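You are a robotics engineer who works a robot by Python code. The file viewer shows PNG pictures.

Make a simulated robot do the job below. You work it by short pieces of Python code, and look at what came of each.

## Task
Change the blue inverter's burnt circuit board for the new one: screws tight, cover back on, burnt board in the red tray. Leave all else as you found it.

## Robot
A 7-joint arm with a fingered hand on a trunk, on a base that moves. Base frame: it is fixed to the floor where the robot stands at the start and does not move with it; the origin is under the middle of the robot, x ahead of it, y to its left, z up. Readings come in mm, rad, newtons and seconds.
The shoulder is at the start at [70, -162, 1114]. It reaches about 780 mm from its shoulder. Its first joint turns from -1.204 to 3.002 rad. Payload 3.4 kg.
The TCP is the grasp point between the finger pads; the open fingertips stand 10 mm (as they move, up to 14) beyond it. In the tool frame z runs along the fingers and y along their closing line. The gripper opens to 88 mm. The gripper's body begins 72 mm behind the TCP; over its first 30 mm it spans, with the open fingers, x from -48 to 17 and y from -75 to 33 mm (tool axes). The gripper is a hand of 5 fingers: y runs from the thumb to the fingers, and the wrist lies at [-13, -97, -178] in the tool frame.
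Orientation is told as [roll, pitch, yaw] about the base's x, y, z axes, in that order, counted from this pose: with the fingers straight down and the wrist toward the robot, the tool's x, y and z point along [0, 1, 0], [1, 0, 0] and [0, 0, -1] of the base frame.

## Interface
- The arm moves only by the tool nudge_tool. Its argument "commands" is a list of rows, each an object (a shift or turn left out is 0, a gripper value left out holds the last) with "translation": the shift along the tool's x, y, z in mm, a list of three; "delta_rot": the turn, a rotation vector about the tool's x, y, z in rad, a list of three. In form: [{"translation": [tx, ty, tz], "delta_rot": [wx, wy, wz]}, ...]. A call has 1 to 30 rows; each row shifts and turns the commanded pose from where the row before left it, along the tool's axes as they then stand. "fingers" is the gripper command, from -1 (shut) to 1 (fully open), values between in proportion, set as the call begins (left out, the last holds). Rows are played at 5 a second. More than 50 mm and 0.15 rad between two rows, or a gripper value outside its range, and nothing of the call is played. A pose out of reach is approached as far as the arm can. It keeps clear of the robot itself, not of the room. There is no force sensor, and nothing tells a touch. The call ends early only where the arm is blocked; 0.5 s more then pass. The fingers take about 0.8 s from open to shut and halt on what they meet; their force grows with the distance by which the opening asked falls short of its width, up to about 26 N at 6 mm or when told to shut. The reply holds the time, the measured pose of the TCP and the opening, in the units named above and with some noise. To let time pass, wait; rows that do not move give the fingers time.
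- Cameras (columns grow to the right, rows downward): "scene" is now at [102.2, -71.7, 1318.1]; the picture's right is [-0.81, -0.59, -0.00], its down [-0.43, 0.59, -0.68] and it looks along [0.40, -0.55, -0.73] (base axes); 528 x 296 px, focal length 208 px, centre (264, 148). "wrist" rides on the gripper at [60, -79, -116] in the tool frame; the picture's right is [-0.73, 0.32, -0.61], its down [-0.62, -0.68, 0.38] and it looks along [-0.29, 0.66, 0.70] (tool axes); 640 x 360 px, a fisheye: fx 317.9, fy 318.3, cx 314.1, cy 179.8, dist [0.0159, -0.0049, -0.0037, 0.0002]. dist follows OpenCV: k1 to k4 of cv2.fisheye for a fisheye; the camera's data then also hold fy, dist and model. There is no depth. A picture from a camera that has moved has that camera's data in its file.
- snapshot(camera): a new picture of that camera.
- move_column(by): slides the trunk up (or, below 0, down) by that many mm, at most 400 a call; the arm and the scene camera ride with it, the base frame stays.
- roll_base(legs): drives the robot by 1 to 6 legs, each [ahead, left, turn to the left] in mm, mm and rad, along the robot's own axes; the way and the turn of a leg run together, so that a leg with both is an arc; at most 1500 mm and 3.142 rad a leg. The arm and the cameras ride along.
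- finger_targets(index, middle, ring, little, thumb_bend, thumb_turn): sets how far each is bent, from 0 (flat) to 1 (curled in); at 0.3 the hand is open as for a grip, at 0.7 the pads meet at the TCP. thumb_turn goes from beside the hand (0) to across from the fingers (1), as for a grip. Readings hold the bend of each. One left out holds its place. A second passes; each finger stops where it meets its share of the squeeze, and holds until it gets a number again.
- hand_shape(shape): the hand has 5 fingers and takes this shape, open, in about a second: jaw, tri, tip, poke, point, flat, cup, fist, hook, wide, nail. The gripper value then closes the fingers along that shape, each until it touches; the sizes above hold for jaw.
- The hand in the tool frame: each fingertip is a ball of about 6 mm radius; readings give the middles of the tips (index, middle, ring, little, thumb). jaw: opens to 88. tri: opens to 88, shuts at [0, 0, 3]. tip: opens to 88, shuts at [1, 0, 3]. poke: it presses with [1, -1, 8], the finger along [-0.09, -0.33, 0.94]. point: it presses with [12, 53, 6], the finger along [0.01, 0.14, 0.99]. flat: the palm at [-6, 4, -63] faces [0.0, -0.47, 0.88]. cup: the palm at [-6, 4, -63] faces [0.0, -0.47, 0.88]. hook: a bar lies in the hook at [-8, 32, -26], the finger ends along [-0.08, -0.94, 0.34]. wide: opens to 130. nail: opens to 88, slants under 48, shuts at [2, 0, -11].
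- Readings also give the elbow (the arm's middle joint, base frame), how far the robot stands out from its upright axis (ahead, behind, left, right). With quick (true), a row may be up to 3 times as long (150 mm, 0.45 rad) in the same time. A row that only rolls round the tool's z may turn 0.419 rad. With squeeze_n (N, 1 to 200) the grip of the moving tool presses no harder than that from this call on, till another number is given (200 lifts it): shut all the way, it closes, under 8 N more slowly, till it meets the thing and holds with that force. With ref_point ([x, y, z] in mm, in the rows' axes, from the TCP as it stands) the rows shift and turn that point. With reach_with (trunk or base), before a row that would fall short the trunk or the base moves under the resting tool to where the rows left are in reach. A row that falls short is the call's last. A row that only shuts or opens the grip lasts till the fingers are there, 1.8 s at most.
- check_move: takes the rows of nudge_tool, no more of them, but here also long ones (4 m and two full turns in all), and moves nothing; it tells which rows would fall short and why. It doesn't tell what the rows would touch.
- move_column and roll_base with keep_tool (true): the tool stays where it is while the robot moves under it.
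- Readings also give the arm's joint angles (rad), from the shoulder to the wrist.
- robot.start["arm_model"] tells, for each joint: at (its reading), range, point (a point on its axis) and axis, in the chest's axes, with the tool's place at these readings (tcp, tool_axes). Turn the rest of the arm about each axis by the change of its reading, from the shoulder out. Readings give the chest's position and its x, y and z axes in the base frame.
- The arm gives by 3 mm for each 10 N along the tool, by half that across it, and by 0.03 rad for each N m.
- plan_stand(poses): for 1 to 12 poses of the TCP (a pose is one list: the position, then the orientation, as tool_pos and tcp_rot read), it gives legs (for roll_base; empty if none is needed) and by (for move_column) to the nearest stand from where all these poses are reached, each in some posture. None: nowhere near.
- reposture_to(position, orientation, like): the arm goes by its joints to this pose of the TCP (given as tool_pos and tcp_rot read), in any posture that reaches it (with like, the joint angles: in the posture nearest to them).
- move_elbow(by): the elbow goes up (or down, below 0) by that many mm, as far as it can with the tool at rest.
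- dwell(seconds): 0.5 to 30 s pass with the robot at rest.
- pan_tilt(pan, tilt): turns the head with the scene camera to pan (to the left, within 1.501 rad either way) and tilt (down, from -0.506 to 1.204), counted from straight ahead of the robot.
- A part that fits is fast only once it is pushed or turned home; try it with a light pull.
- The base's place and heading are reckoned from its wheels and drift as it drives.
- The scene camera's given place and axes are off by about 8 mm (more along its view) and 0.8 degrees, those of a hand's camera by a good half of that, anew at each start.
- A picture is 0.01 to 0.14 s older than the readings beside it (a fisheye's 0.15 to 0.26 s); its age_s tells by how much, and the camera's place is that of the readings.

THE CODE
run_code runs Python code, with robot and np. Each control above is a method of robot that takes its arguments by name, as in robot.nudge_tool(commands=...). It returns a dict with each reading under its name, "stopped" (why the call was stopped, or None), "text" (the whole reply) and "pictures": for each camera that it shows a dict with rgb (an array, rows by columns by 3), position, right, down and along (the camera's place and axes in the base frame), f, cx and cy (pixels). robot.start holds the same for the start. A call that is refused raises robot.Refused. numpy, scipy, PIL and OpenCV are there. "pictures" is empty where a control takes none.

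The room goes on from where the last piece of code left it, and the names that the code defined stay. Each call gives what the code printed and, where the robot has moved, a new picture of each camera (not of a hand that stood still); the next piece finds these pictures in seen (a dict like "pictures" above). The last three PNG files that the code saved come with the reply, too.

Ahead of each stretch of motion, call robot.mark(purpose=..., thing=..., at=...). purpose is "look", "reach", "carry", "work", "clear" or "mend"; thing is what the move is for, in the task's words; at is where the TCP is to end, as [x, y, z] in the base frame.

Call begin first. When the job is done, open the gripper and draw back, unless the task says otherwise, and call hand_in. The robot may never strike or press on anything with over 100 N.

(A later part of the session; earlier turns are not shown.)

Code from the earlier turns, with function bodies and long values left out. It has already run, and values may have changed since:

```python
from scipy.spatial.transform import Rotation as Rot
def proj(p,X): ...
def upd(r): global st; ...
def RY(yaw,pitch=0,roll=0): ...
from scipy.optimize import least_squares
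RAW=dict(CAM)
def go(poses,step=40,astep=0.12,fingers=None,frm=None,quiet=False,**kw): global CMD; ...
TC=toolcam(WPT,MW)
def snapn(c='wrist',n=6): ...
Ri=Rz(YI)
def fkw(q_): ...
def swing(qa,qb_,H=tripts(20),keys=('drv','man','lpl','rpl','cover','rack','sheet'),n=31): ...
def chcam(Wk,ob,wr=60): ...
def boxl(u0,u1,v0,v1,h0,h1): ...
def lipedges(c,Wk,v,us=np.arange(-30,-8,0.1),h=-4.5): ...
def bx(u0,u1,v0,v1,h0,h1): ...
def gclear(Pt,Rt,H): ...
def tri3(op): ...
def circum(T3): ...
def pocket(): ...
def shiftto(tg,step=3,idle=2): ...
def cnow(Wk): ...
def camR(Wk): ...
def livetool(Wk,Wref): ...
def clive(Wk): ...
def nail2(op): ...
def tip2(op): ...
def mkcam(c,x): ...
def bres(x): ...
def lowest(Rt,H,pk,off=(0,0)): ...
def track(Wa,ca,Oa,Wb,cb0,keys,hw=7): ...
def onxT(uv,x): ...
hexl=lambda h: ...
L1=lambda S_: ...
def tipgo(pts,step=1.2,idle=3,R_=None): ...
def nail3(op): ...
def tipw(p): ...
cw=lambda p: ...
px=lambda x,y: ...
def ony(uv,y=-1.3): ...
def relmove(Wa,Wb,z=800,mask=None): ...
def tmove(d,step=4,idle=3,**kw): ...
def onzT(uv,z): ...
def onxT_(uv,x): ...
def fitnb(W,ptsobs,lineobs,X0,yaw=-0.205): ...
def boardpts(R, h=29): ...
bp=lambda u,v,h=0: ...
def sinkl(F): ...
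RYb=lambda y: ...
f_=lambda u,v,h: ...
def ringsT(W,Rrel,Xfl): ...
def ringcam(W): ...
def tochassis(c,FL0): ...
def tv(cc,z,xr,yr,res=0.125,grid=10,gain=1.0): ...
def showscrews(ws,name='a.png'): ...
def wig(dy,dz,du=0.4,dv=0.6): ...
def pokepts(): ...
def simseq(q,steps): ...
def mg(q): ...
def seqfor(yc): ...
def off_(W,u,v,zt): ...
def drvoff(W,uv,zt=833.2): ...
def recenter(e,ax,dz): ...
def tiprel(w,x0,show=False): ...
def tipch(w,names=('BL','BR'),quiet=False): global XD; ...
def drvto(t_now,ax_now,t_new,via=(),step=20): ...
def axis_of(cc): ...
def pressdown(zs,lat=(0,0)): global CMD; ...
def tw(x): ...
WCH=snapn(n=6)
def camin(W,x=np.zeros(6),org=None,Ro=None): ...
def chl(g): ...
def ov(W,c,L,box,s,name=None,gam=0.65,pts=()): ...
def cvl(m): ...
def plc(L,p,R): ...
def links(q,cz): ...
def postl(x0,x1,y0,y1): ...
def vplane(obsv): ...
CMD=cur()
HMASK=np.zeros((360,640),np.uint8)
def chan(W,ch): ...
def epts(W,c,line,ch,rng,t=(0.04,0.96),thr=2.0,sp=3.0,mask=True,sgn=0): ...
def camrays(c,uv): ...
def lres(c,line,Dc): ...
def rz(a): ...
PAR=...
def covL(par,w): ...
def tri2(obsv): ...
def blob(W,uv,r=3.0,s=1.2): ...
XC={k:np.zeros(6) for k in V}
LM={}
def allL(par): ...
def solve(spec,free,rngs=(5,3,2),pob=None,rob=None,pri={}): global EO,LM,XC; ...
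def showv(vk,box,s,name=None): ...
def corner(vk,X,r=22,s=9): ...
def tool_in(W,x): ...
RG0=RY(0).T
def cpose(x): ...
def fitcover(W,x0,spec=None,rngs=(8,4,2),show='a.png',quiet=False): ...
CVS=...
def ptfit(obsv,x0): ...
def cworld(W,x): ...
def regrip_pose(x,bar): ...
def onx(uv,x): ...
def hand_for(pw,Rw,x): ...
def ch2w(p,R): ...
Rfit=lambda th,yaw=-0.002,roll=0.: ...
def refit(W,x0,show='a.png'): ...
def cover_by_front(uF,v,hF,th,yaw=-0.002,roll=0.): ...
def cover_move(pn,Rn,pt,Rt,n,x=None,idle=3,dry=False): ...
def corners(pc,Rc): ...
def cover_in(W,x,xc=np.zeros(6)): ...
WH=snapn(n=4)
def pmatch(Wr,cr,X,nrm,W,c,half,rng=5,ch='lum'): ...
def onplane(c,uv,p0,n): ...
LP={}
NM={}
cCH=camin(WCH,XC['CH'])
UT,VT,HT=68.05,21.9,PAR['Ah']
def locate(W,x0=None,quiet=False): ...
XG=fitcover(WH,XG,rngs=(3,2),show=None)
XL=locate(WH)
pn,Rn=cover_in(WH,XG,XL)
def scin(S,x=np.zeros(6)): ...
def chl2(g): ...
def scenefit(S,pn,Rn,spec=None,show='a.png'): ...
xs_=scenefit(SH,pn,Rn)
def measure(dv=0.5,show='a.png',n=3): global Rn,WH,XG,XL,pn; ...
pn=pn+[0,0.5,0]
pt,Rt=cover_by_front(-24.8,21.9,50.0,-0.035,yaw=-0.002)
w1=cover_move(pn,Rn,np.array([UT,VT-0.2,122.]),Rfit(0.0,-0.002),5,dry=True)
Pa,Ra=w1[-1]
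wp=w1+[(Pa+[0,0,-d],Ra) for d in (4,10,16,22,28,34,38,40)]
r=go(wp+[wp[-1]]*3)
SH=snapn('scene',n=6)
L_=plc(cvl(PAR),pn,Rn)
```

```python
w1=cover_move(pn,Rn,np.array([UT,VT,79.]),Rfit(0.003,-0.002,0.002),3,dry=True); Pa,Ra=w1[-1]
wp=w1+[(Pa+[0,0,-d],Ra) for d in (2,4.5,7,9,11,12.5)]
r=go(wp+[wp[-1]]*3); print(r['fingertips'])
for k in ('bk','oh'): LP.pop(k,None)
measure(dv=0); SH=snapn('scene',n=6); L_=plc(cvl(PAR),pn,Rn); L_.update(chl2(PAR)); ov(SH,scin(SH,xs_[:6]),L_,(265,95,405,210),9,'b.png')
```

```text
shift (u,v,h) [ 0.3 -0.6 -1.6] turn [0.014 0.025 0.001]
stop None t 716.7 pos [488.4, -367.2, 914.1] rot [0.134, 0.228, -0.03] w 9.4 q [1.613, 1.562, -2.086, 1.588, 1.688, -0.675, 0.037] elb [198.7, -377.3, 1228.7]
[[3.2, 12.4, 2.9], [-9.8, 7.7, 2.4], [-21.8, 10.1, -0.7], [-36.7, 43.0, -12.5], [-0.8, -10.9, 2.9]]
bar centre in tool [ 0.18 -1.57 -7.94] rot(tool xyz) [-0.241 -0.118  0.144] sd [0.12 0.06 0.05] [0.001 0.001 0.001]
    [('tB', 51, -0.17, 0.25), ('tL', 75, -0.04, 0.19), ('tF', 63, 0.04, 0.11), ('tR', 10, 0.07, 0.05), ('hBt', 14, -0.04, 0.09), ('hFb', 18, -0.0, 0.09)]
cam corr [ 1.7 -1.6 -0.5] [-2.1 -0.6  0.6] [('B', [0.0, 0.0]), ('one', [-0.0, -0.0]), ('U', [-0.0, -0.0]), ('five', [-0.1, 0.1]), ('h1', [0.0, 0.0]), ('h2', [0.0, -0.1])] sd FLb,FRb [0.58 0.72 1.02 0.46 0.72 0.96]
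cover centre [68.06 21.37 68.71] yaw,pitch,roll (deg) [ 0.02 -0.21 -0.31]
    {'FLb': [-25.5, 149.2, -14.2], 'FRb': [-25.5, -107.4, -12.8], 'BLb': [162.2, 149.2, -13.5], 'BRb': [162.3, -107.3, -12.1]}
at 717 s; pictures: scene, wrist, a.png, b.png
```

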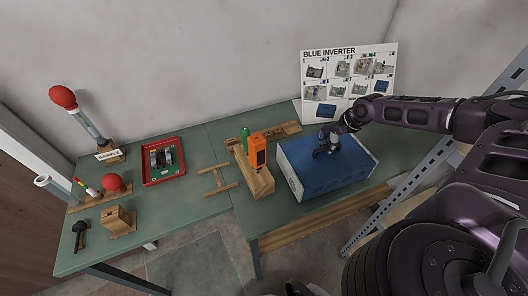

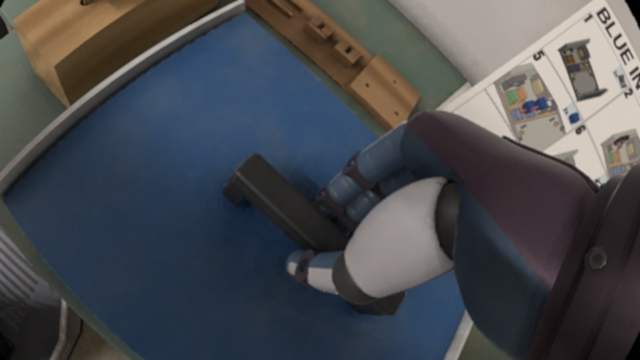

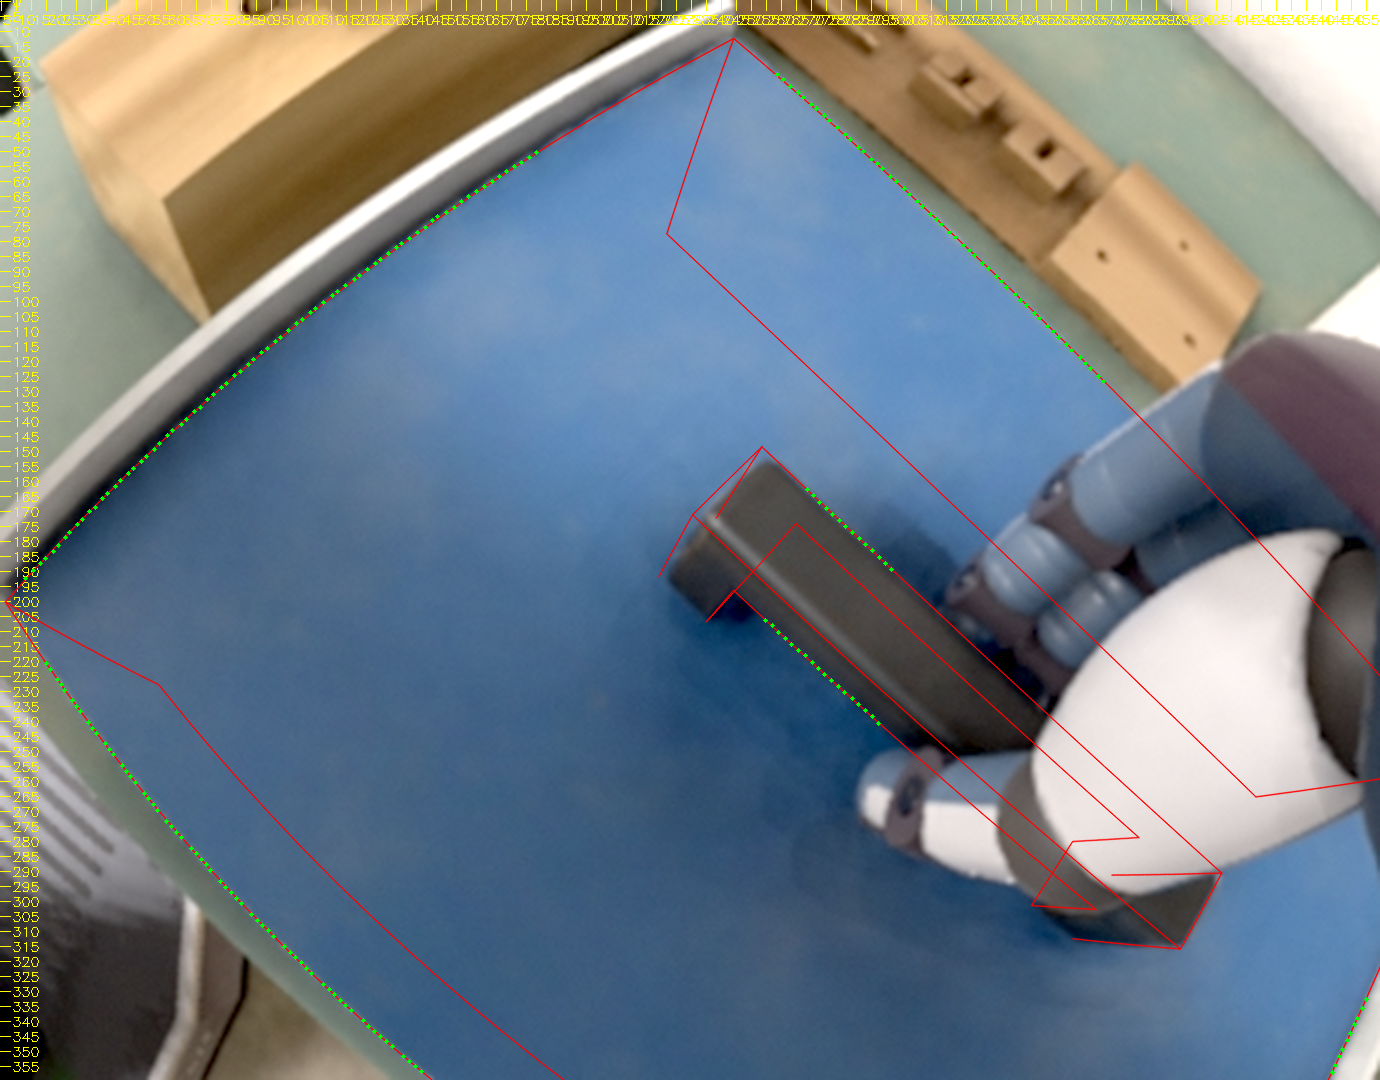

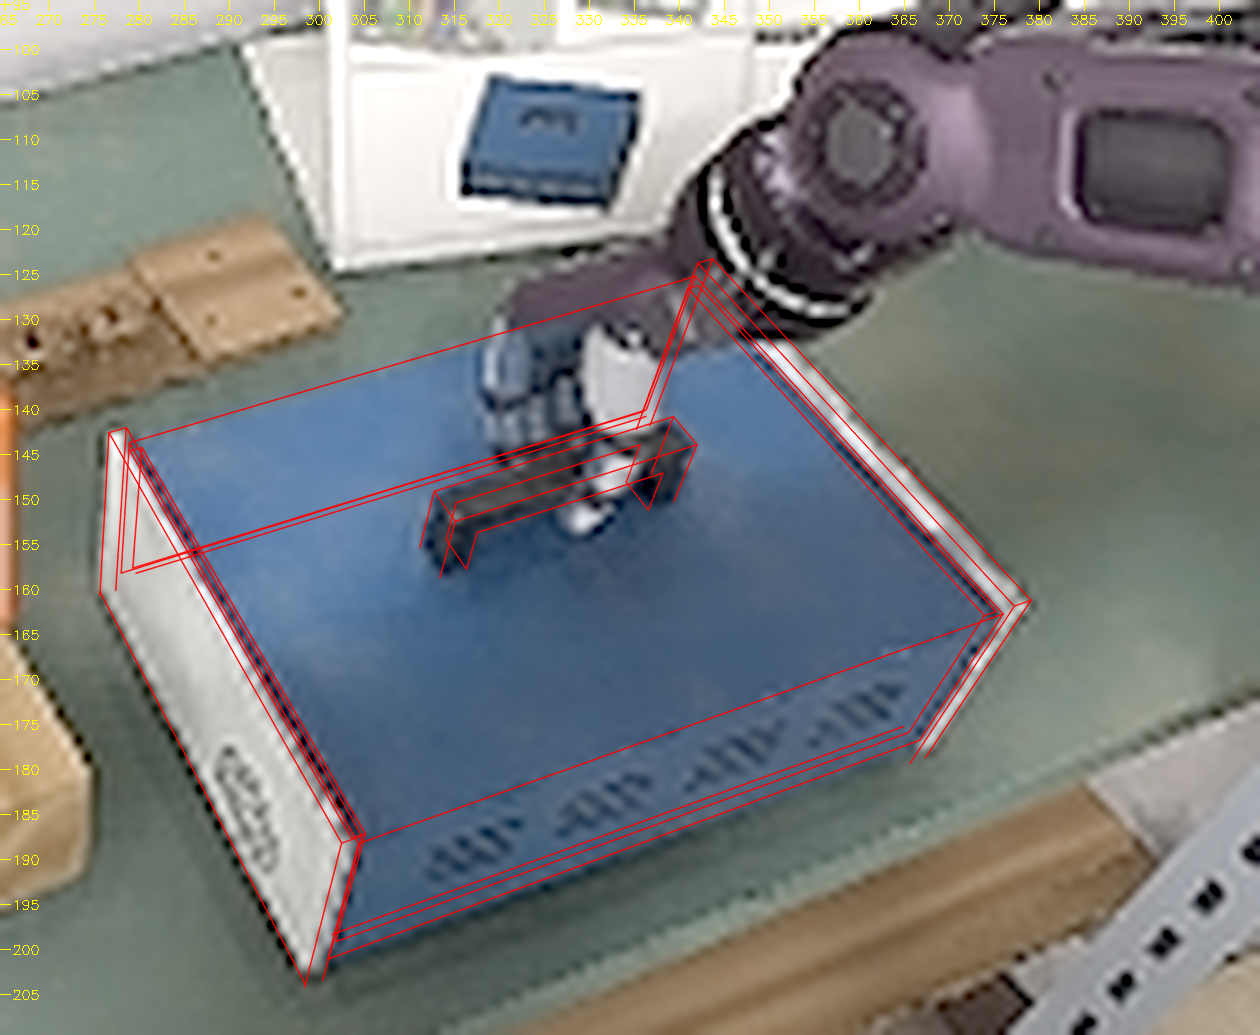

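```python
robot.mark(purpose="work",thing="cover (press home)",at=[488,-367,902])
P,R=CMD; PSEAT=P.copy()
wp=[(P+[0,0,-d],R) for d in (3,6,8,10,12,13)]
r=go(wp+[wp[-1]]*3); print(r['fingertips'],r['bend'],CMD[0])
x=XG.copy(); x[:3]-=R.T@np.array([0,0,-7.]); XG=x
measure(dv=0)
```

```text
stop None t 718.6 pos [487.1, -368.7, 907.1] rot [0.128, 0.224, -0.033] w 4.7 q [1.587, 1.543, -2.098, 1.567, 1.703, -0.632, 0.024] elb [205.1, -379.2, 1228.8]
[[3.1, 7.9, 1.0], [-9.2, 8.8, 2.6], [-22.3, 9.9, 0.7], [-36.7, 43.0, -12.5], [-0.8, -10.9, 2.9]] [0.7, 0.68, 0.66, 0.37, 0.67, 1.0] [ 487.71  -369.441  900.678]
bar centre in tool [  0.67  -3.7  -15.97] rot(tool xyz) [-0.234 -0.112  0.145] sd [0.14 0.07 0.08] [0.001 0.002 0.001]
    [('tB', 52, -0.16, 0.35), ('tL', 78, -0.03, 0.21), ('tF', 63, 0.02, 0.09), ('tR', 2, 0.23, 0.0), ('hBt', 13, -0.01, 0.13), ('hFb', 19, 0.01, 0.09)]
cam corr [ 2.8  0.3 -1.3] [-0.1 -0.7  2. ] [('B', [0.0, -0.0]), ('one', [-0.0, -0.0]), ('U', [0.0, -0.1]), ('five', [-0.1, 0.1]), ('h1', [-0.0, 0.0]), ('h2', [0.2, -0.1])] sd FLb,FRb [0.64 0.68 1.16 0.53 0.68 1.1 ]
cover centre [67.87 21.39 69.21] yaw,pitch,roll (deg) [-0.04 -0.11 -0.14]
    {'FLb': [-25.7, 149.5, -13.1], 'FRb': [-25.9, -107.0, -12.5], 'BLb': [162.0, 149.4, -12.8], 'BRb': [161.8, -107.1, -12.1]}
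at 719 s; pictures: scene, wrist, a.png
```

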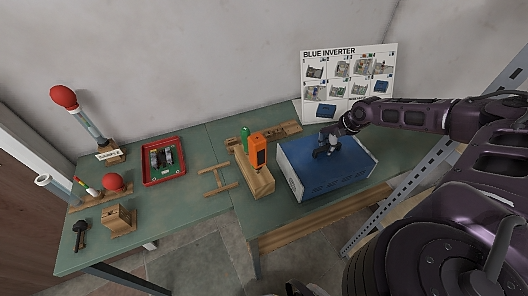

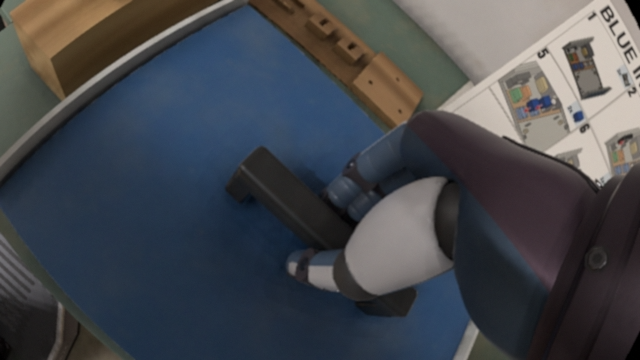

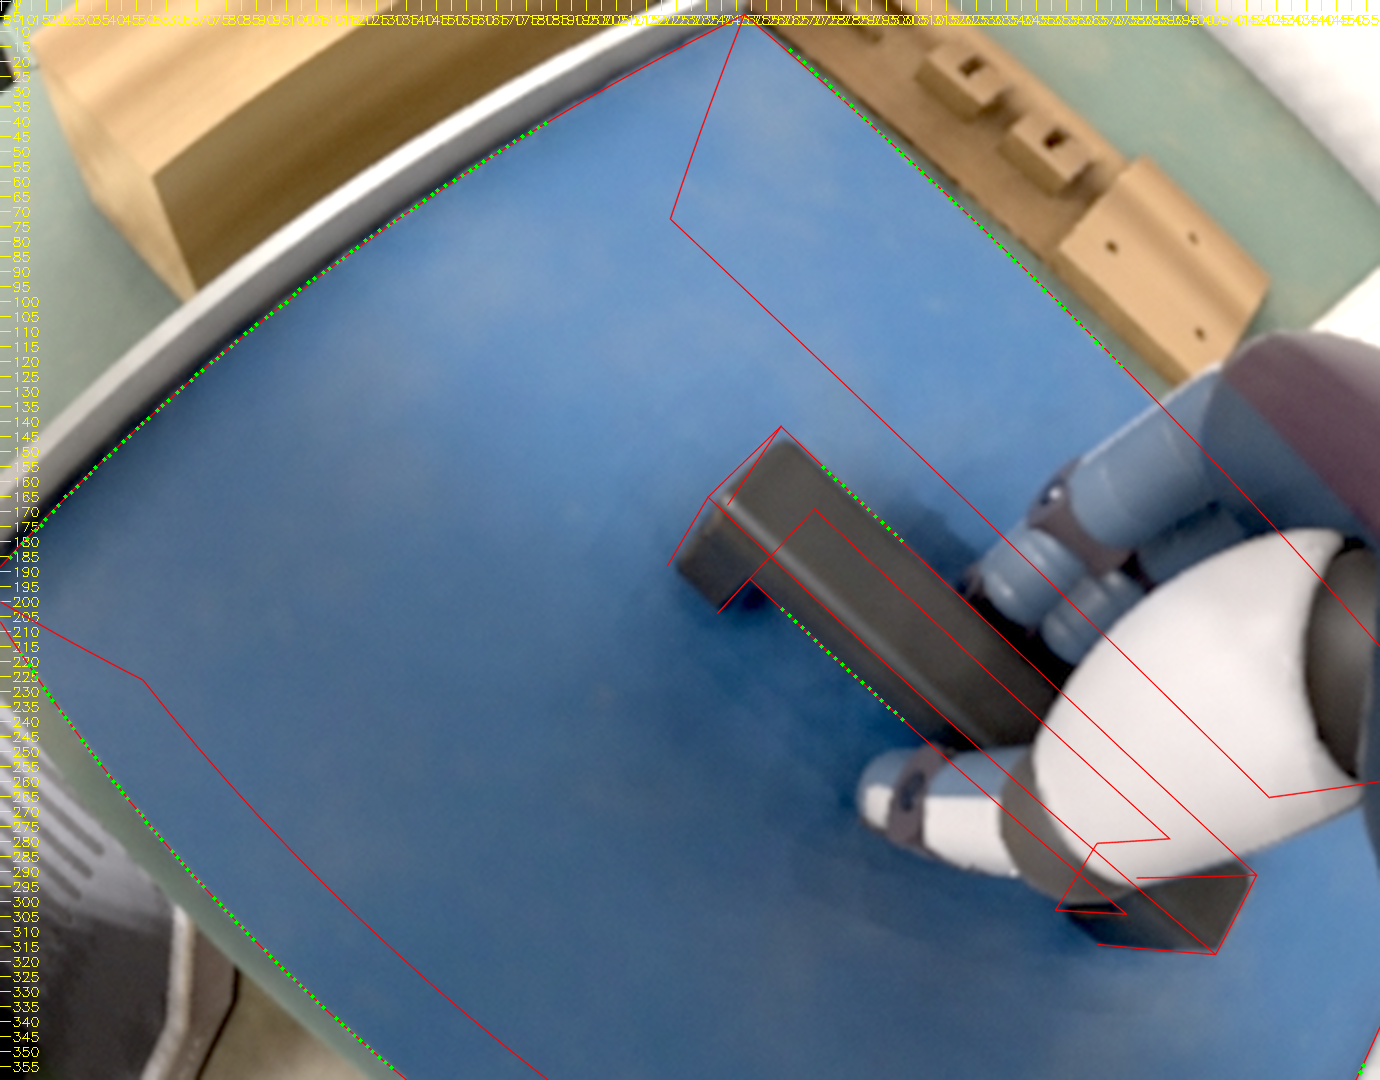

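```python
P,R=CMD
robot.mark(purpose="work",thing="cover (light pull)",at=[488,-368,915])
wp=[(P+[0,0,d],R) for d in (3,6,9,11,13,14)]
r=go(wp+[wp[-1]]*3); print(r['fingertips'],r['bend'],CMD[0])
x=XG.copy(); x[:3]-=R.T@np.array([0,0,6.]); XG=x
measure(dv=0)
```

```text
stop None t 720.5 pos [488.6, -368.7, 916.4] rot [0.133, 0.228, -0.032] w 10.0 q [1.602, 1.566, -2.072, 1.593, 1.679, -0.679, 0.045] elb [195.9, -377.5, 1226.9]
[[3.3, 12.8, 3.1], [-9.7, 10.3, 2.9], [-23.5, 10.4, 0.0], [-36.7, 43.0, -12.5], [-1.1, -12.6, 3.9]] [0.65, 0.67, 0.66, 0.37, 0.68, 1.0] [ 487.71  -369.441  914.678]
bar centre in tool [ 0.12 -1.76 -7.54] rot(tool xyz) [-0.242 -0.118  0.143] sd [0.12 0.06 0.05] [0.001 0.001 0.001]
    [('tB', 51, -0.04, 0.21), ('tL', 75, -0.04, 0.17), ('tF', 62, 0.04, 0.08), ('tR', 10, 0.04, 0.04), ('hBt', 15, 0.02, 0.13), ('hFb', 18, -0.05, 0.07)]
cam corr [ 1.3  0.1 -1.8] [-1.9  2.1  1. ] [('B', [0.0, -0.0]), ('one', [-0.0, -0.0]), ('U', [-0.0, -0.1]), ('five', [-0.1, 0.1]), ('h1', [-0.1, -0.1]), ('h2', [0.2, 0.1])] sd FLb,FRb [0.64 0.69 1.12 0.53 0.69 1.04]
cover centre [67.44 21.64 69.28] yaw,pitch,roll (deg) [ 0.03 -0.13 -0.3 ]
    {'FLb': [-26.3, 149.4, -13.4], 'FRb': [-26.2, -107.1, -12.1], 'BLb': [161.4, 149.5, -13.0], 'BRb': [161.5, -107.0, -11.7]}
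at 721 s; pictures: scene, wrist, a.png
```

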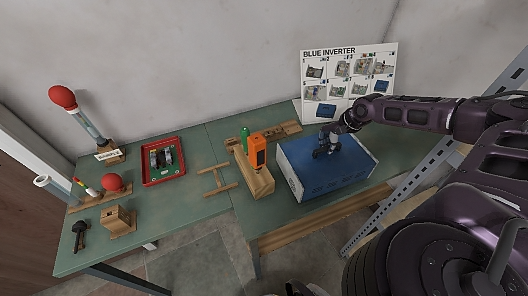

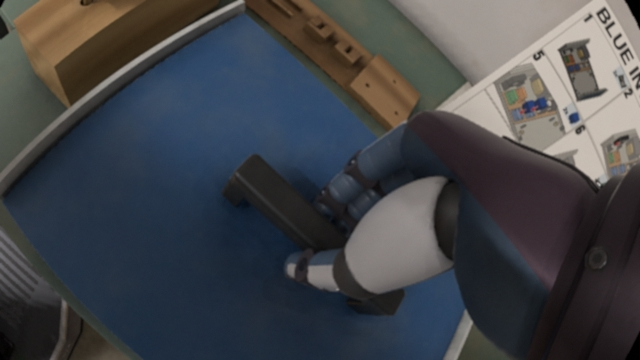

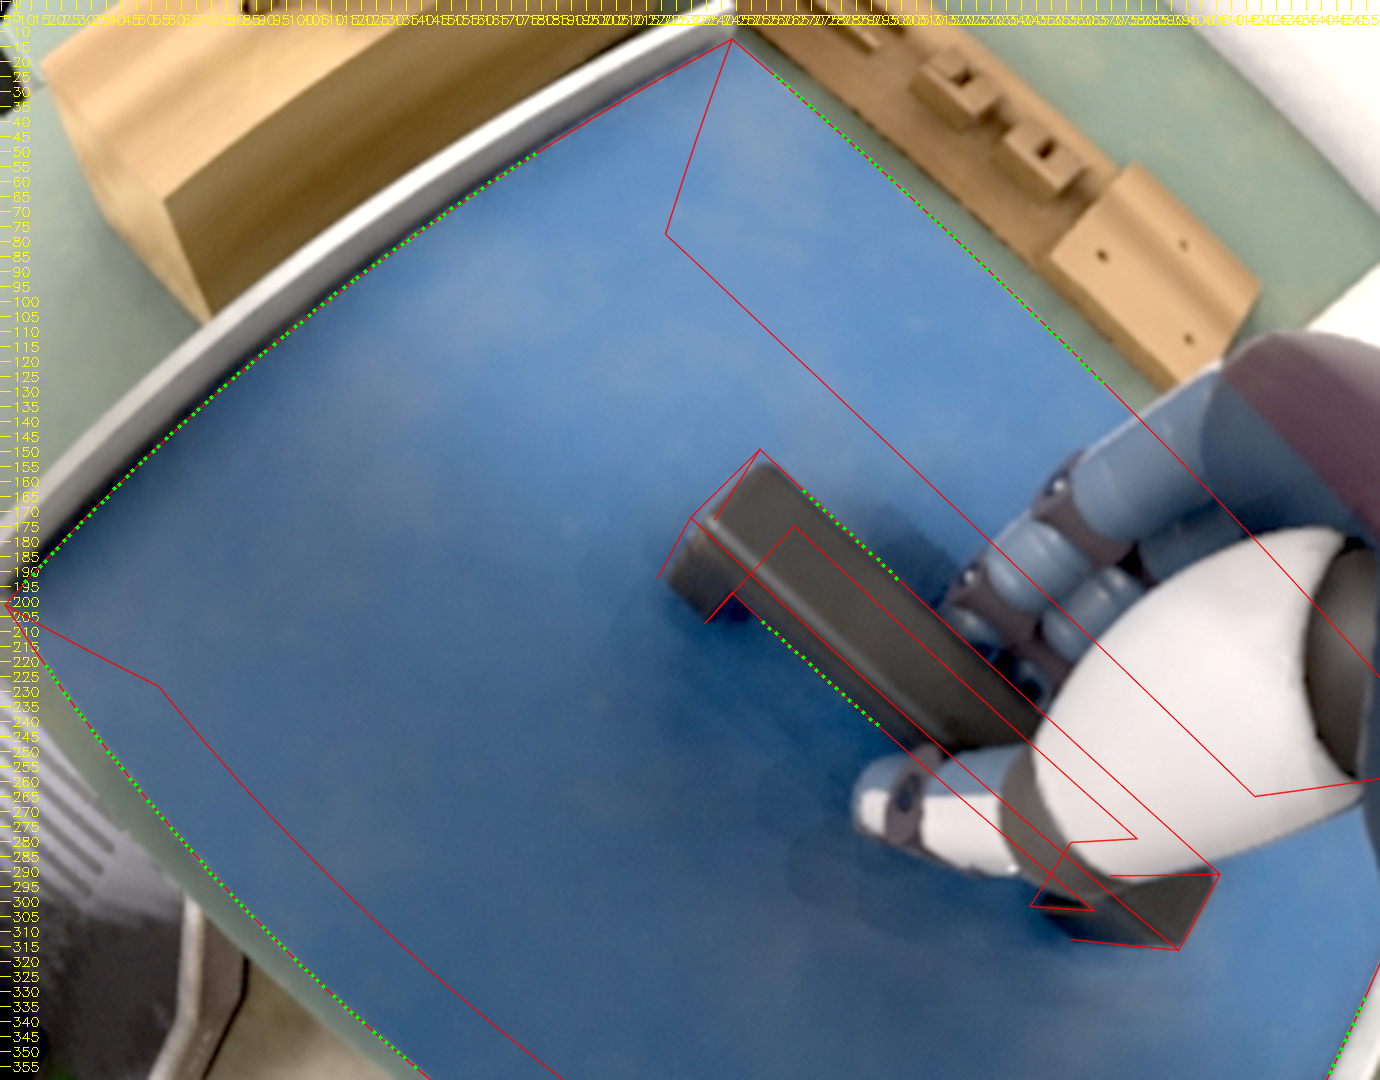

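```python
P,R=CMD; W_before=WH; X_before=XG.copy()
wp=[(P+[0,0,d],R) for d in (1.2,2.4)]
r=go(wp+[wp[-1]]*3); print(r['fingertips'],r['bend'],CMD[0])
measure(dv=0)
def flgap(W,x):
    """pixels between the left flange's outer edge and the cover's left edge"""
    c=camin(W,XL); AL=chl(PAR); e=epts(W,c,AL['LFo'],'lum',4,(0.15,0.8)); D=camrays(TC,e); L=plc(cvl(PAR),*cpose(x))
    return np.median(lres(TC,L['tL'],D)).round(2)
print('gap px before/after',flgap(W_before,X_before),flgap(WH,XG))
```

```text
stop None t 721.6 pos [487.5, -368.6, 918.4] rot [0.133, 0.228, -0.032] w 10.2 q [1.606, 1.571, -2.065, 1.6, 1.672, -0.688, 0.051] elb [195.0, -378.2, 1228.2]
[[3.3, 12.8, 3.1], [-9.7, 10.3, 2.9], [-23.5, 10.4, 0.0], [-36.7, 43.0, -12.5], [-1.1, -12.6, 3.9]] [0.64, 0.66, 0.66, 0.37, 0.68, 1.0] [ 487.71  -369.441  917.078]
bar centre in tool [ 0.1  -1.85 -6.9 ] rot(tool xyz) [-0.26  -0.118  0.144] sd [0.12 0.06 0.05] [0.001 0.001 0.001]
    [('tB', 52, -0.15, 0.23), ('tL', 75, -0.09, 0.19), ('tF', 63, 0.02, 0.1), ('tR', 10, 0.05, 0.03), ('hBt', 15, 0.0, 0.1), ('hFb', 18, -0.02, 0.1)]
cam corr [ 1.7  0.  -1.8] [-1.6  1.5  2. ] [('B', [0.0, -0.0]), ('one', [0.0, 0.0]), ('U', [0.0, -0.1]), ('five', [-0.1, 0.2]), ('h1', [-0.0, -0.0]), ('h2', [0.1, -0.0])] sd FLb,FRb [0.58 0.67 1.06 0.47 0.67 0.99]
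cover centre [67.14 21.59 70.65] yaw,pitch,roll (deg) [-0.04 -1.21 -0.25]
    {'FLb': [-24.9, 149.6, -13.7], 'FRb': [-25.1, -107.0, -12.6], 'BLb': [162.8, 149.4, -9.8], 'BRb': [162.6, -107.1, -8.6]}
gap px before/after -18.09 -16.38
at 722 s; pictures: scene, wrist, a.png
```

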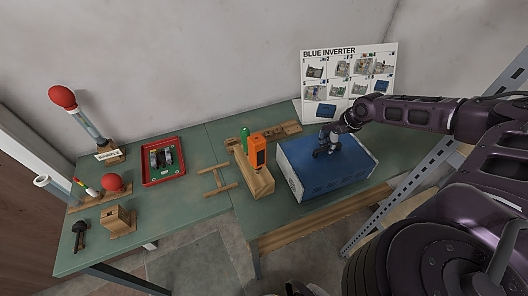

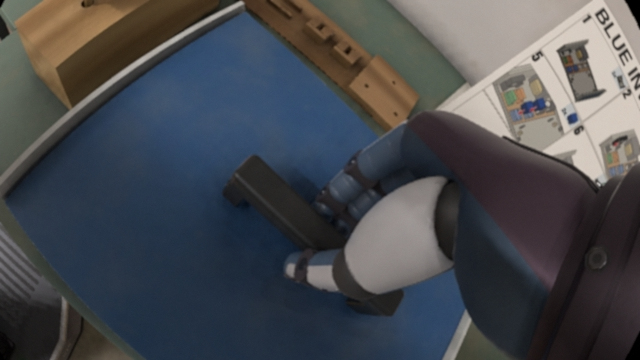

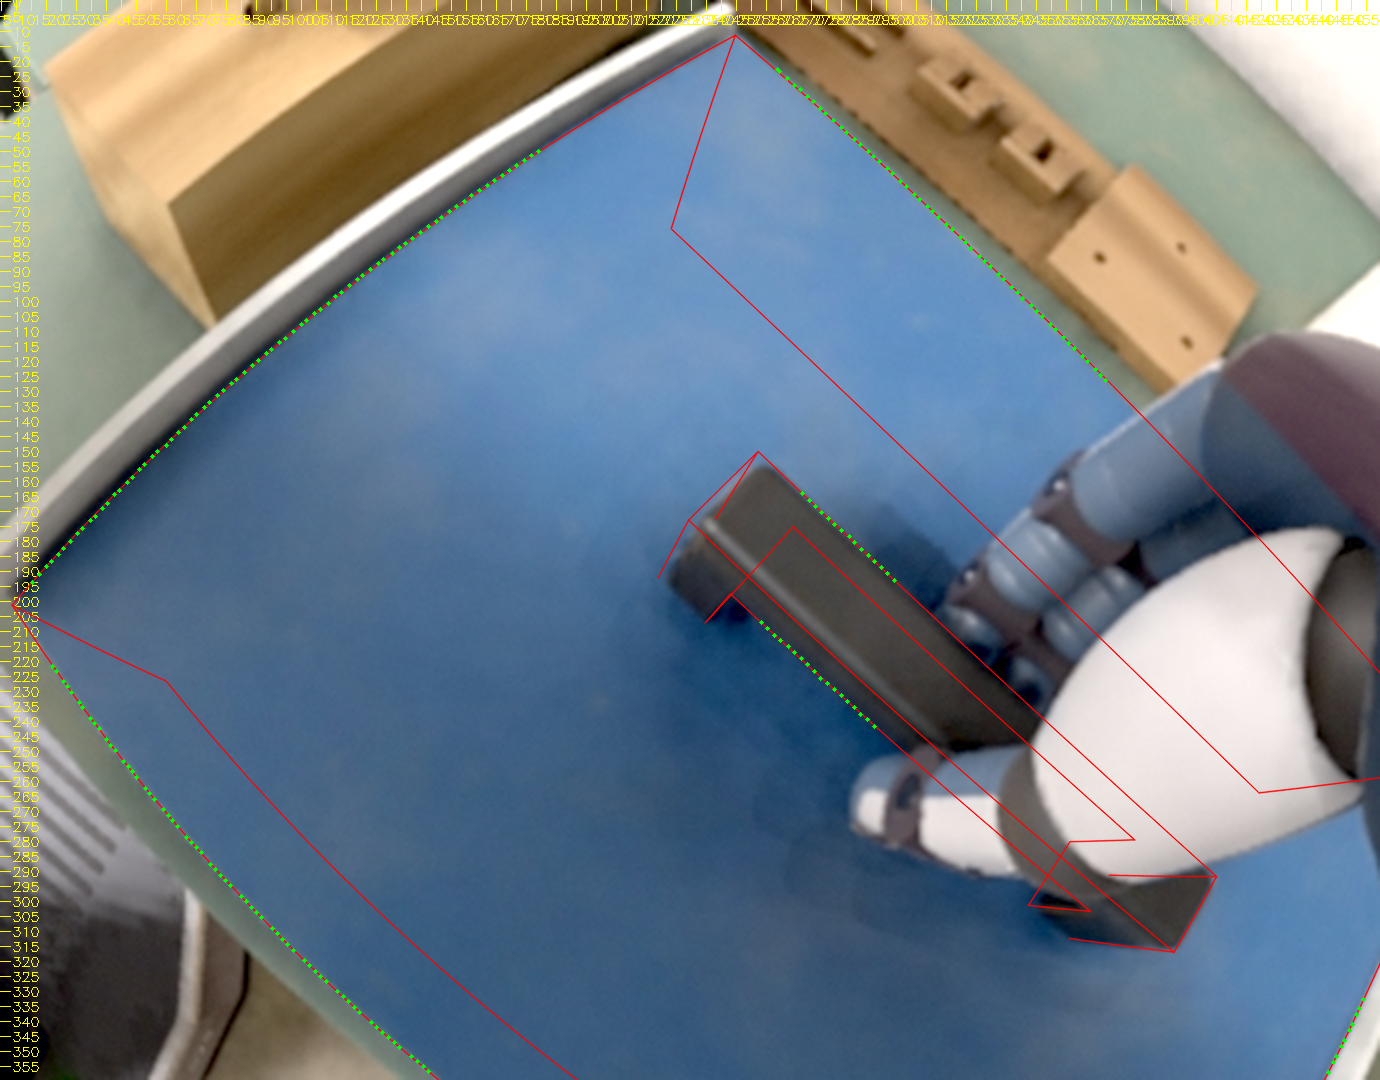

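```python
robot.mark(purpose="work",thing="cover (lift clear, press home again)",at=[488,-368,935])
w1=cover_move(pn,Rn,np.array([UT,VT,89.]),Rfit(-0.008,-0.002,0.0),6)
measure(dv=0)
```

```text
shift (u,v,h) [ 1.2  0.2 18.4] turn [ 0.004  0.013 -0.001]
stop None t 723.9 pos [492.1, -368.4, 936.4] rot [0.14, 0.236, -0.03] w 5.1 q [1.632, 1.581, -2.023, 1.604, 1.677, -0.763, 0.049] elb [194.9, -382.3, 1228.1]
[[2.7, 7.5, 0.7], [-7.0, 8.6, 3.0], [-23.5, 10.4, 0.0]] [-0.1, -10.8, 3.8]
bar centre in tool [-6.8  -1.03 -4.59] rot(tool xyz) [-0.25  -0.149  0.144] sd [0.18 0.12 0.19] [0.001 0.003 0.001]
    [('tB', 47, 0.07, 0.2), ('tL', 73, 0.01, 0.2), ('tF', 58, -0.01, 0.19), ('hBt', 8, -0.13, 0.38), ('hFb', 2, -0.39, 1.11)]
cam corr [ 0.4 -0.3 -1. ] [-1.6  0.   0.8] [('B', [0.1, -0.0]), ('one', [0.0, -0.0]), ('U', [0.0, -0.1]), ('five', [-0.1, 0.1]), ('h1', [0.0, -0.0]), ('h2', [0.0, -0.0])] sd FLb,FRb [0.51 0.65 1.06 0.41 0.66 0.99]
cover centre [71.22 15.16 86.26] yaw,pitch,roll (deg) [ 0.14 -0.35 -1.69]
    {'FLb': [-22.4, 140.7, 0.1], 'FRb': [-21.8, -115.7, 7.7], 'BLb': [165.3, 141.2, 1.2], 'BRb': [165.9, -115.2, 8.8]}
at 724 s; pictures: scene, wrist, a.png
```

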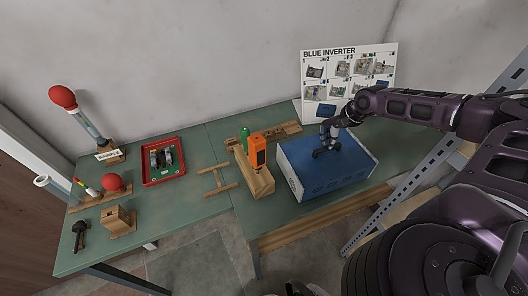

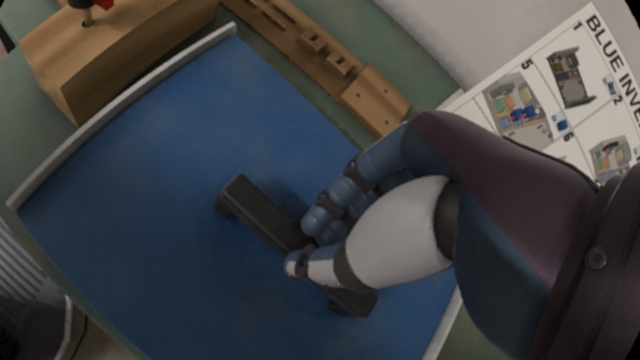

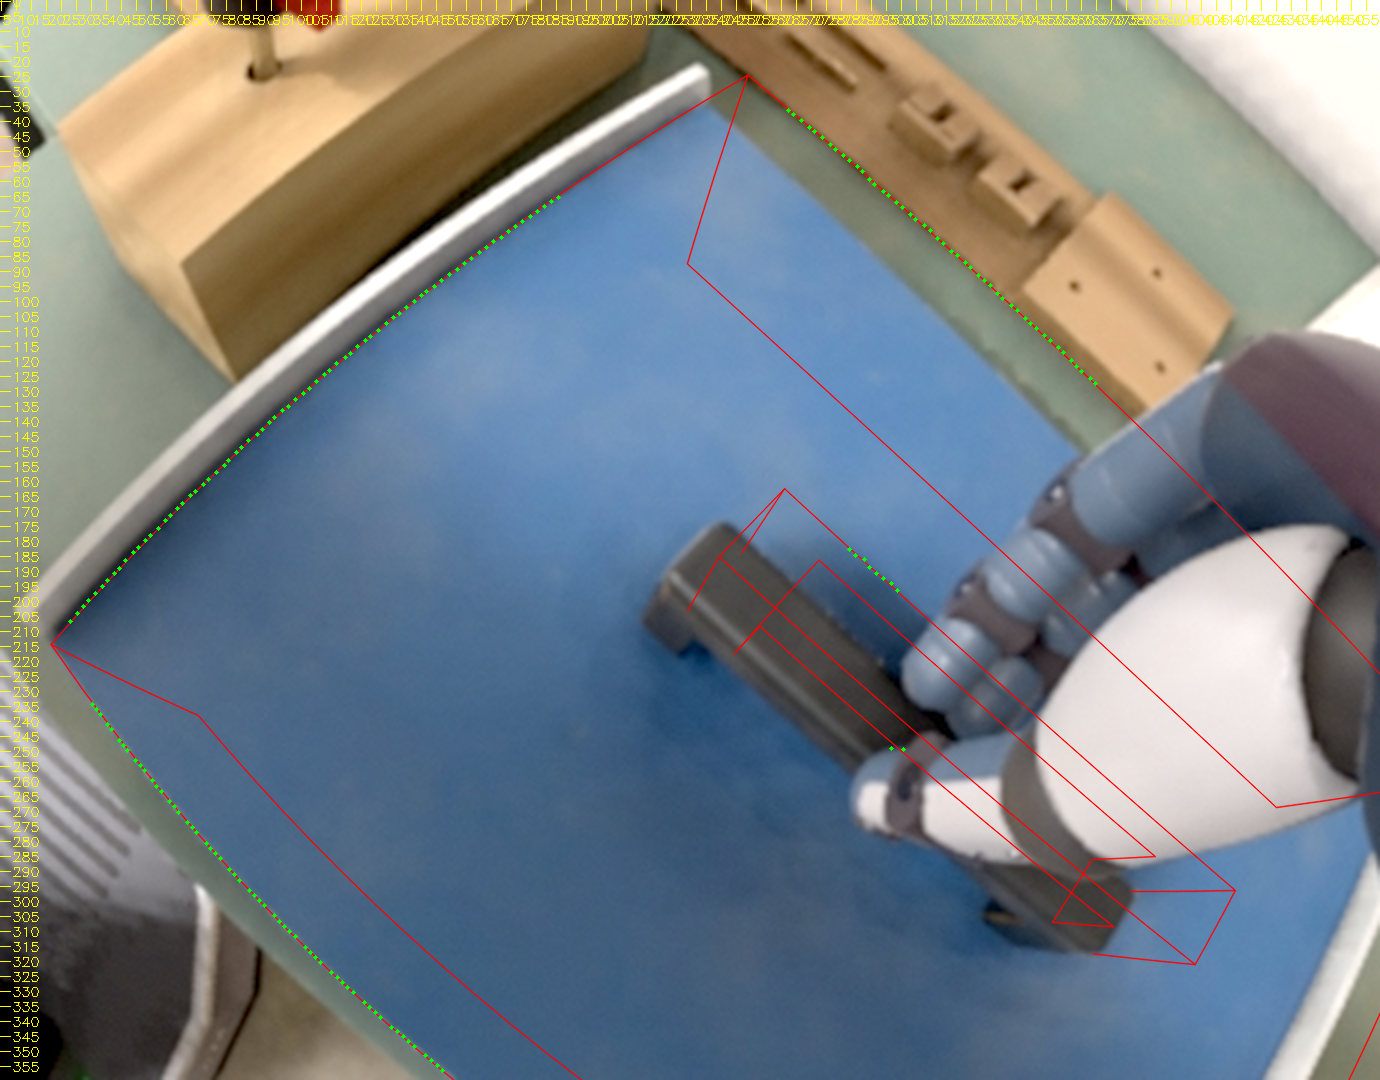

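```python
WH=snapn(n=6)
Pt_,Rt_=tool_in(WH,np.array([1.3,-0.3,-1.0,0,0,0])); p=Rt_.T@(np.array([UT,VT,HT])-Pt_); Rc=Rt_.T@Rfit(0,-0.002)
XG=np.r_[p,Rot.from_matrix(Rc@RG0.T).as_rotvec()]
XG=fitcover(WH,XG,rngs=(5,3,2)); XL=locate(WH,XL); pn,Rn=cover_in(WH,XG,XL); corners(pn,Rn)
def relfit(W,name=''):
    """cover pose against the flanges and landmarks in one picture"""
    Pt_,Rt_=tool_in(W,XL if name!='A7' else XC['A7']); x=np.r_[XL if name!='A7' else XC['A7'],UT,VT,HT,-0.002,0,0]; AL=chl(PAR); L0=cvl(PAR)
    sp=[('k','LFo','lum',(0.05,0.95)),('k','RFo','lum',(0.05,0.95))]+[('c',l,ch,t) for l,ch,t in CVS]
    lines=lambda y:{'k':AL,'c':plc(L0,y[6:9],Rfit(y[10],y[9],y[11]))}
    for rng_ in (4,2):
        c=camin(W,x[:6]); Ls=lines(x); E=[]
        for o,l,ch,t in sp:
            e=epts(W,c,Ls[o][l],ch,rng_,t)
            if len(e)>2: E.append((o,l,e,camrays(c,e)))
        ob=[]
        for k,(X_,n_,hf) in LP.items():
            X=LM[NM[k]]; uv=proj(c,X)
            if not(4<uv[0]<636 and 4<uv[1]<356) or HMASK[int(uv[1]),int(uv[0])]: continue
            m=pmatch(WCH,cCH,X,n_,W,c,hf,rng=3)
            if m and m[1]>0.85 and k!='rk': ob.append((X,m[0]))
        for k in ('h1','h2','h3'):
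            u2,val,ok=blob(W,proj(c,LM[k]),3.0,1.2)
            if ok and val>3: ob.append((LM[k],u2))
        def res(y):
            c=camin(W,y[:6]); Ls=lines(y)
            return np.concatenate([lres(c,Ls[o][l],D)/0.25/np.sqrt(max(1,len(e)/8)) for o,l,e,D in E]+[(proj(c,X)-uv)/0.15 for X,uv in ob]+[(y[:6]-[1.5,-0.3,-0.5,0,0,0])/[1.5,1.5,2,.003,.003,.003]])
        s=least_squares(res,x,loss='soft_l1',x_scale=[1,1,1,.003,.003,.003,1,1,1,.003,.003,.003]); x=s.x
    sd=np.sqrt(np.diag(np.linalg.pinv(s.jac.T@s.jac))); print(name,'cover u,v,h',x[6:9].round(2),'+-',sd[6:9].round(2),'yaw,pitch,roll deg',np.degrees(x[9:]).round(2),'+-',np.degrees(sd[9:]).round(2))
    return x
relfit(RAW['W7'],'A7'); relfit(W_before,'pull1'); xr=relfit(WH,'now')
```

```text
bar centre in tool [-2.51  0.24 13.26] rot(tool xyz) [-0.248 -0.123  0.145] sd [0.12 0.06 0.06] [0.001 0.001 0.001]
    [('tB', 47, -0.04, 0.18), ('tL', 69, -0.04, 0.14), ('tF', 58, 0.05, 0.1), ('tR', 26, 0.04, 0.1), ('hBt', 21, 0.15, 0.15), ('hFb', 16, -0.13, 0.06)]
cam corr [ 0.4 -0.3 -0.8] [-1.5  0.2  0.9] [('B', [0.1, 0.0]), ('one', [0.0, 0.0]), ('U', [0.0, -0.0]), ('five', [-0.1, 0.1]), ('h1', [0.0, -0.0]), ('h2', [0.0, -0.0])] sd FLb,FRb [0.52 0.64 1.02 0.43 0.64 0.95]
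cover centre [67.23 22.   69.43] yaw,pitch,roll (deg) [-0.05 -0.1  -0.28]
    {'FLb': [-26.4, 150.0, -13.2], 'FRb': [-26.6, -106.6, -12.0], 'BLb': [161.3, 149.8, -12.9], 'BRb': [161.1, -106.7, -11.6]}
A7 cover u,v,h [68.31 22.26 69.35] +- [0.28 0.15 0.12] yaw,pitch,roll deg [-0.18 -0.01 -0.15] +- [0.07 0.06 0.08]
pull1 cover u,v,h [67.58 21.71 69.42] +- [0.32 0.43 0.53] yaw,pitch,roll deg [-0.   -0.1  -0.33] +- [0.1  0.09 0.09]
now cover u,v,h [67.38 22.41 69.33] +- [0.22 0.17 0.11] yaw,pitch,roll deg [-0.13 -0.11 -0.31] +- [0.07 0.06 0.09]
at 724 s; pictures: a.png
```

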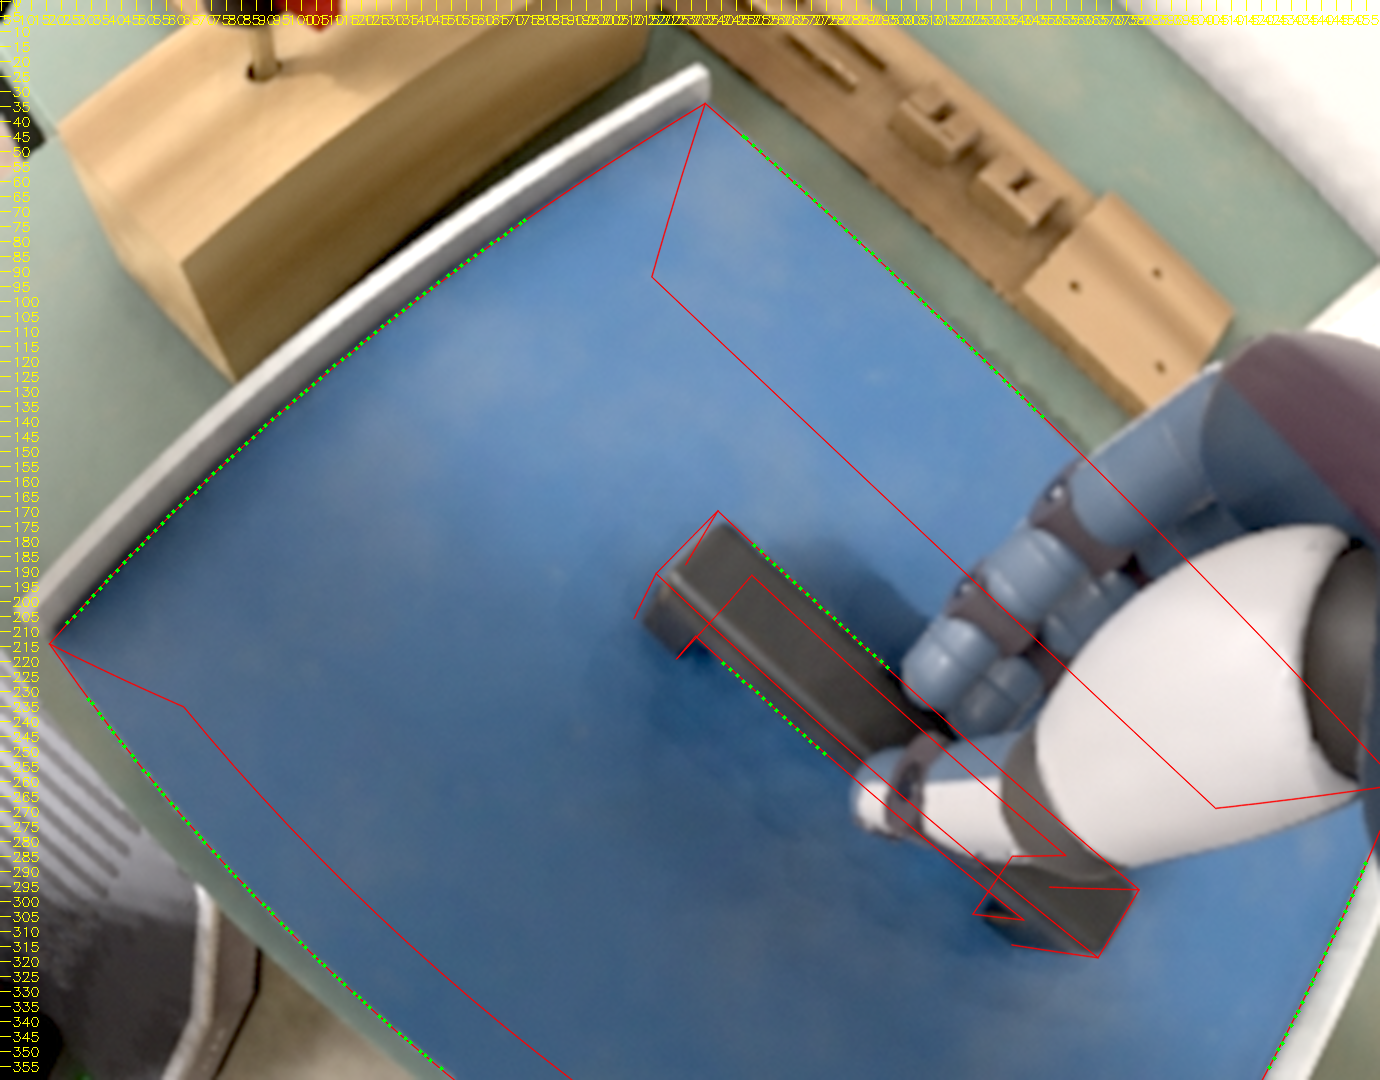

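```python
robot.mark(purpose="work",thing="cover (press home)",at=[490,-370,903])
r=upd(robot.finger_targets(index=0.56,middle=0.56,ring=0.56,thumb_bend=0.56)); print(r['fingertips'])
Pt_,Rt_=tool_in(WH,xr[:6]); P,R=CMD
Rn=RY(-0.192); Pc0=P+Ri@(np.array([67.4+1.0,22.4+1.0,69.35+10.0])-Pt_); print('contact pose',Pc0)
wp=[(Pc0+[0,0,6],Rn,5)]
go(wp,astep=0.05,quiet=True)
wp=[(Pc0+[0,0,-d],Rn) for d in (-3,0,3,6,9,12,14,15.5)]
r=go(wp+[wp[-1]]*3); print(r['fingertips'],r['bend'],CMD[0] if CMD else None)
WH=snapn(n=3); XG=fitcover(WH,[-1,-1,8.5,0,0,0],rngs=(12,6,3,2)); XL=locate(WH,XL); pn,Rn_=cover_in(WH,XG,XL); corners(pn,Rn_)
```

```text
[[5.5, 20.9, 2.3], [-9.5, 22.0, 3.2], [-23.2, 22.4, -0.9], [-36.7, 43.0, -12.5], [0.2, -21.6, 3.3]]
contact pose [ 487.166 -369.371  905.794]
stop None t 729.3 pos [488.6, -364.8, 904.4] rot [0.004, 0.002, -0.191] w 28.5 q [1.548, 1.63, -2.131, 1.803, 0.869, -0.466, 0.84] elb [179.2, -381.2, 1228.7]
[[5.5, 20.9, 2.3], [-9.0, 21.0, 2.7], [-23.2, 22.4, -0.9], [-36.7, 43.0, -12.5], [-3.1, -22.7, 3.0]] [0.57, 0.57, 0.56, 0.37, 0.57, 1.0] [ 487.166 -369.371  890.294]
bar centre in tool [ -3.97  -0.62 -18.2 ] rot(tool xyz) [-0.004 -0.005  0.001] sd [0.09 0.07 0.04] [0.001 0.001 0.001]
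    [('tB', 57, -0.05, 0.18), ('tL', 66, -0.11, 0.23), ('tF', 28, 0.05, 0.08), ('tR', 23, 0.05, 0.09), ('hBt', 9, 0.1, 0.1), ('hFb', 18, -0.1, 0.15)]
cam corr [ 2.2 -0.9 -1. ] [ 0.4 -0.6  0.1] [('B', [0.0, 0.0]), ('one', [0.0, 0.0]), ('U', [0.0, -0.0]), ('five', [-0.0, 0.0]), ('h1', [0.2, 0.2]), ('h2', [-0.0, -0.0]), ('h3', [-0.2, -0.2])] sd FLb,FRb [0.66 0.71 1.04 0.56 0.71 0.97]
cover centre [67.21 21.64 68.59] yaw,pitch,roll (deg) [-0.13 -0.13 -0.01]
    {'FLb': [-26.2, 150.1, -13.5], 'FRb': [-26.7, -106.4, -13.4], 'BLb': [161.5, 149.7, -13.1], 'BRb': [161.0, -106.9, -13.0]}
at 729 s; pictures: scene, wrist, a.png
```

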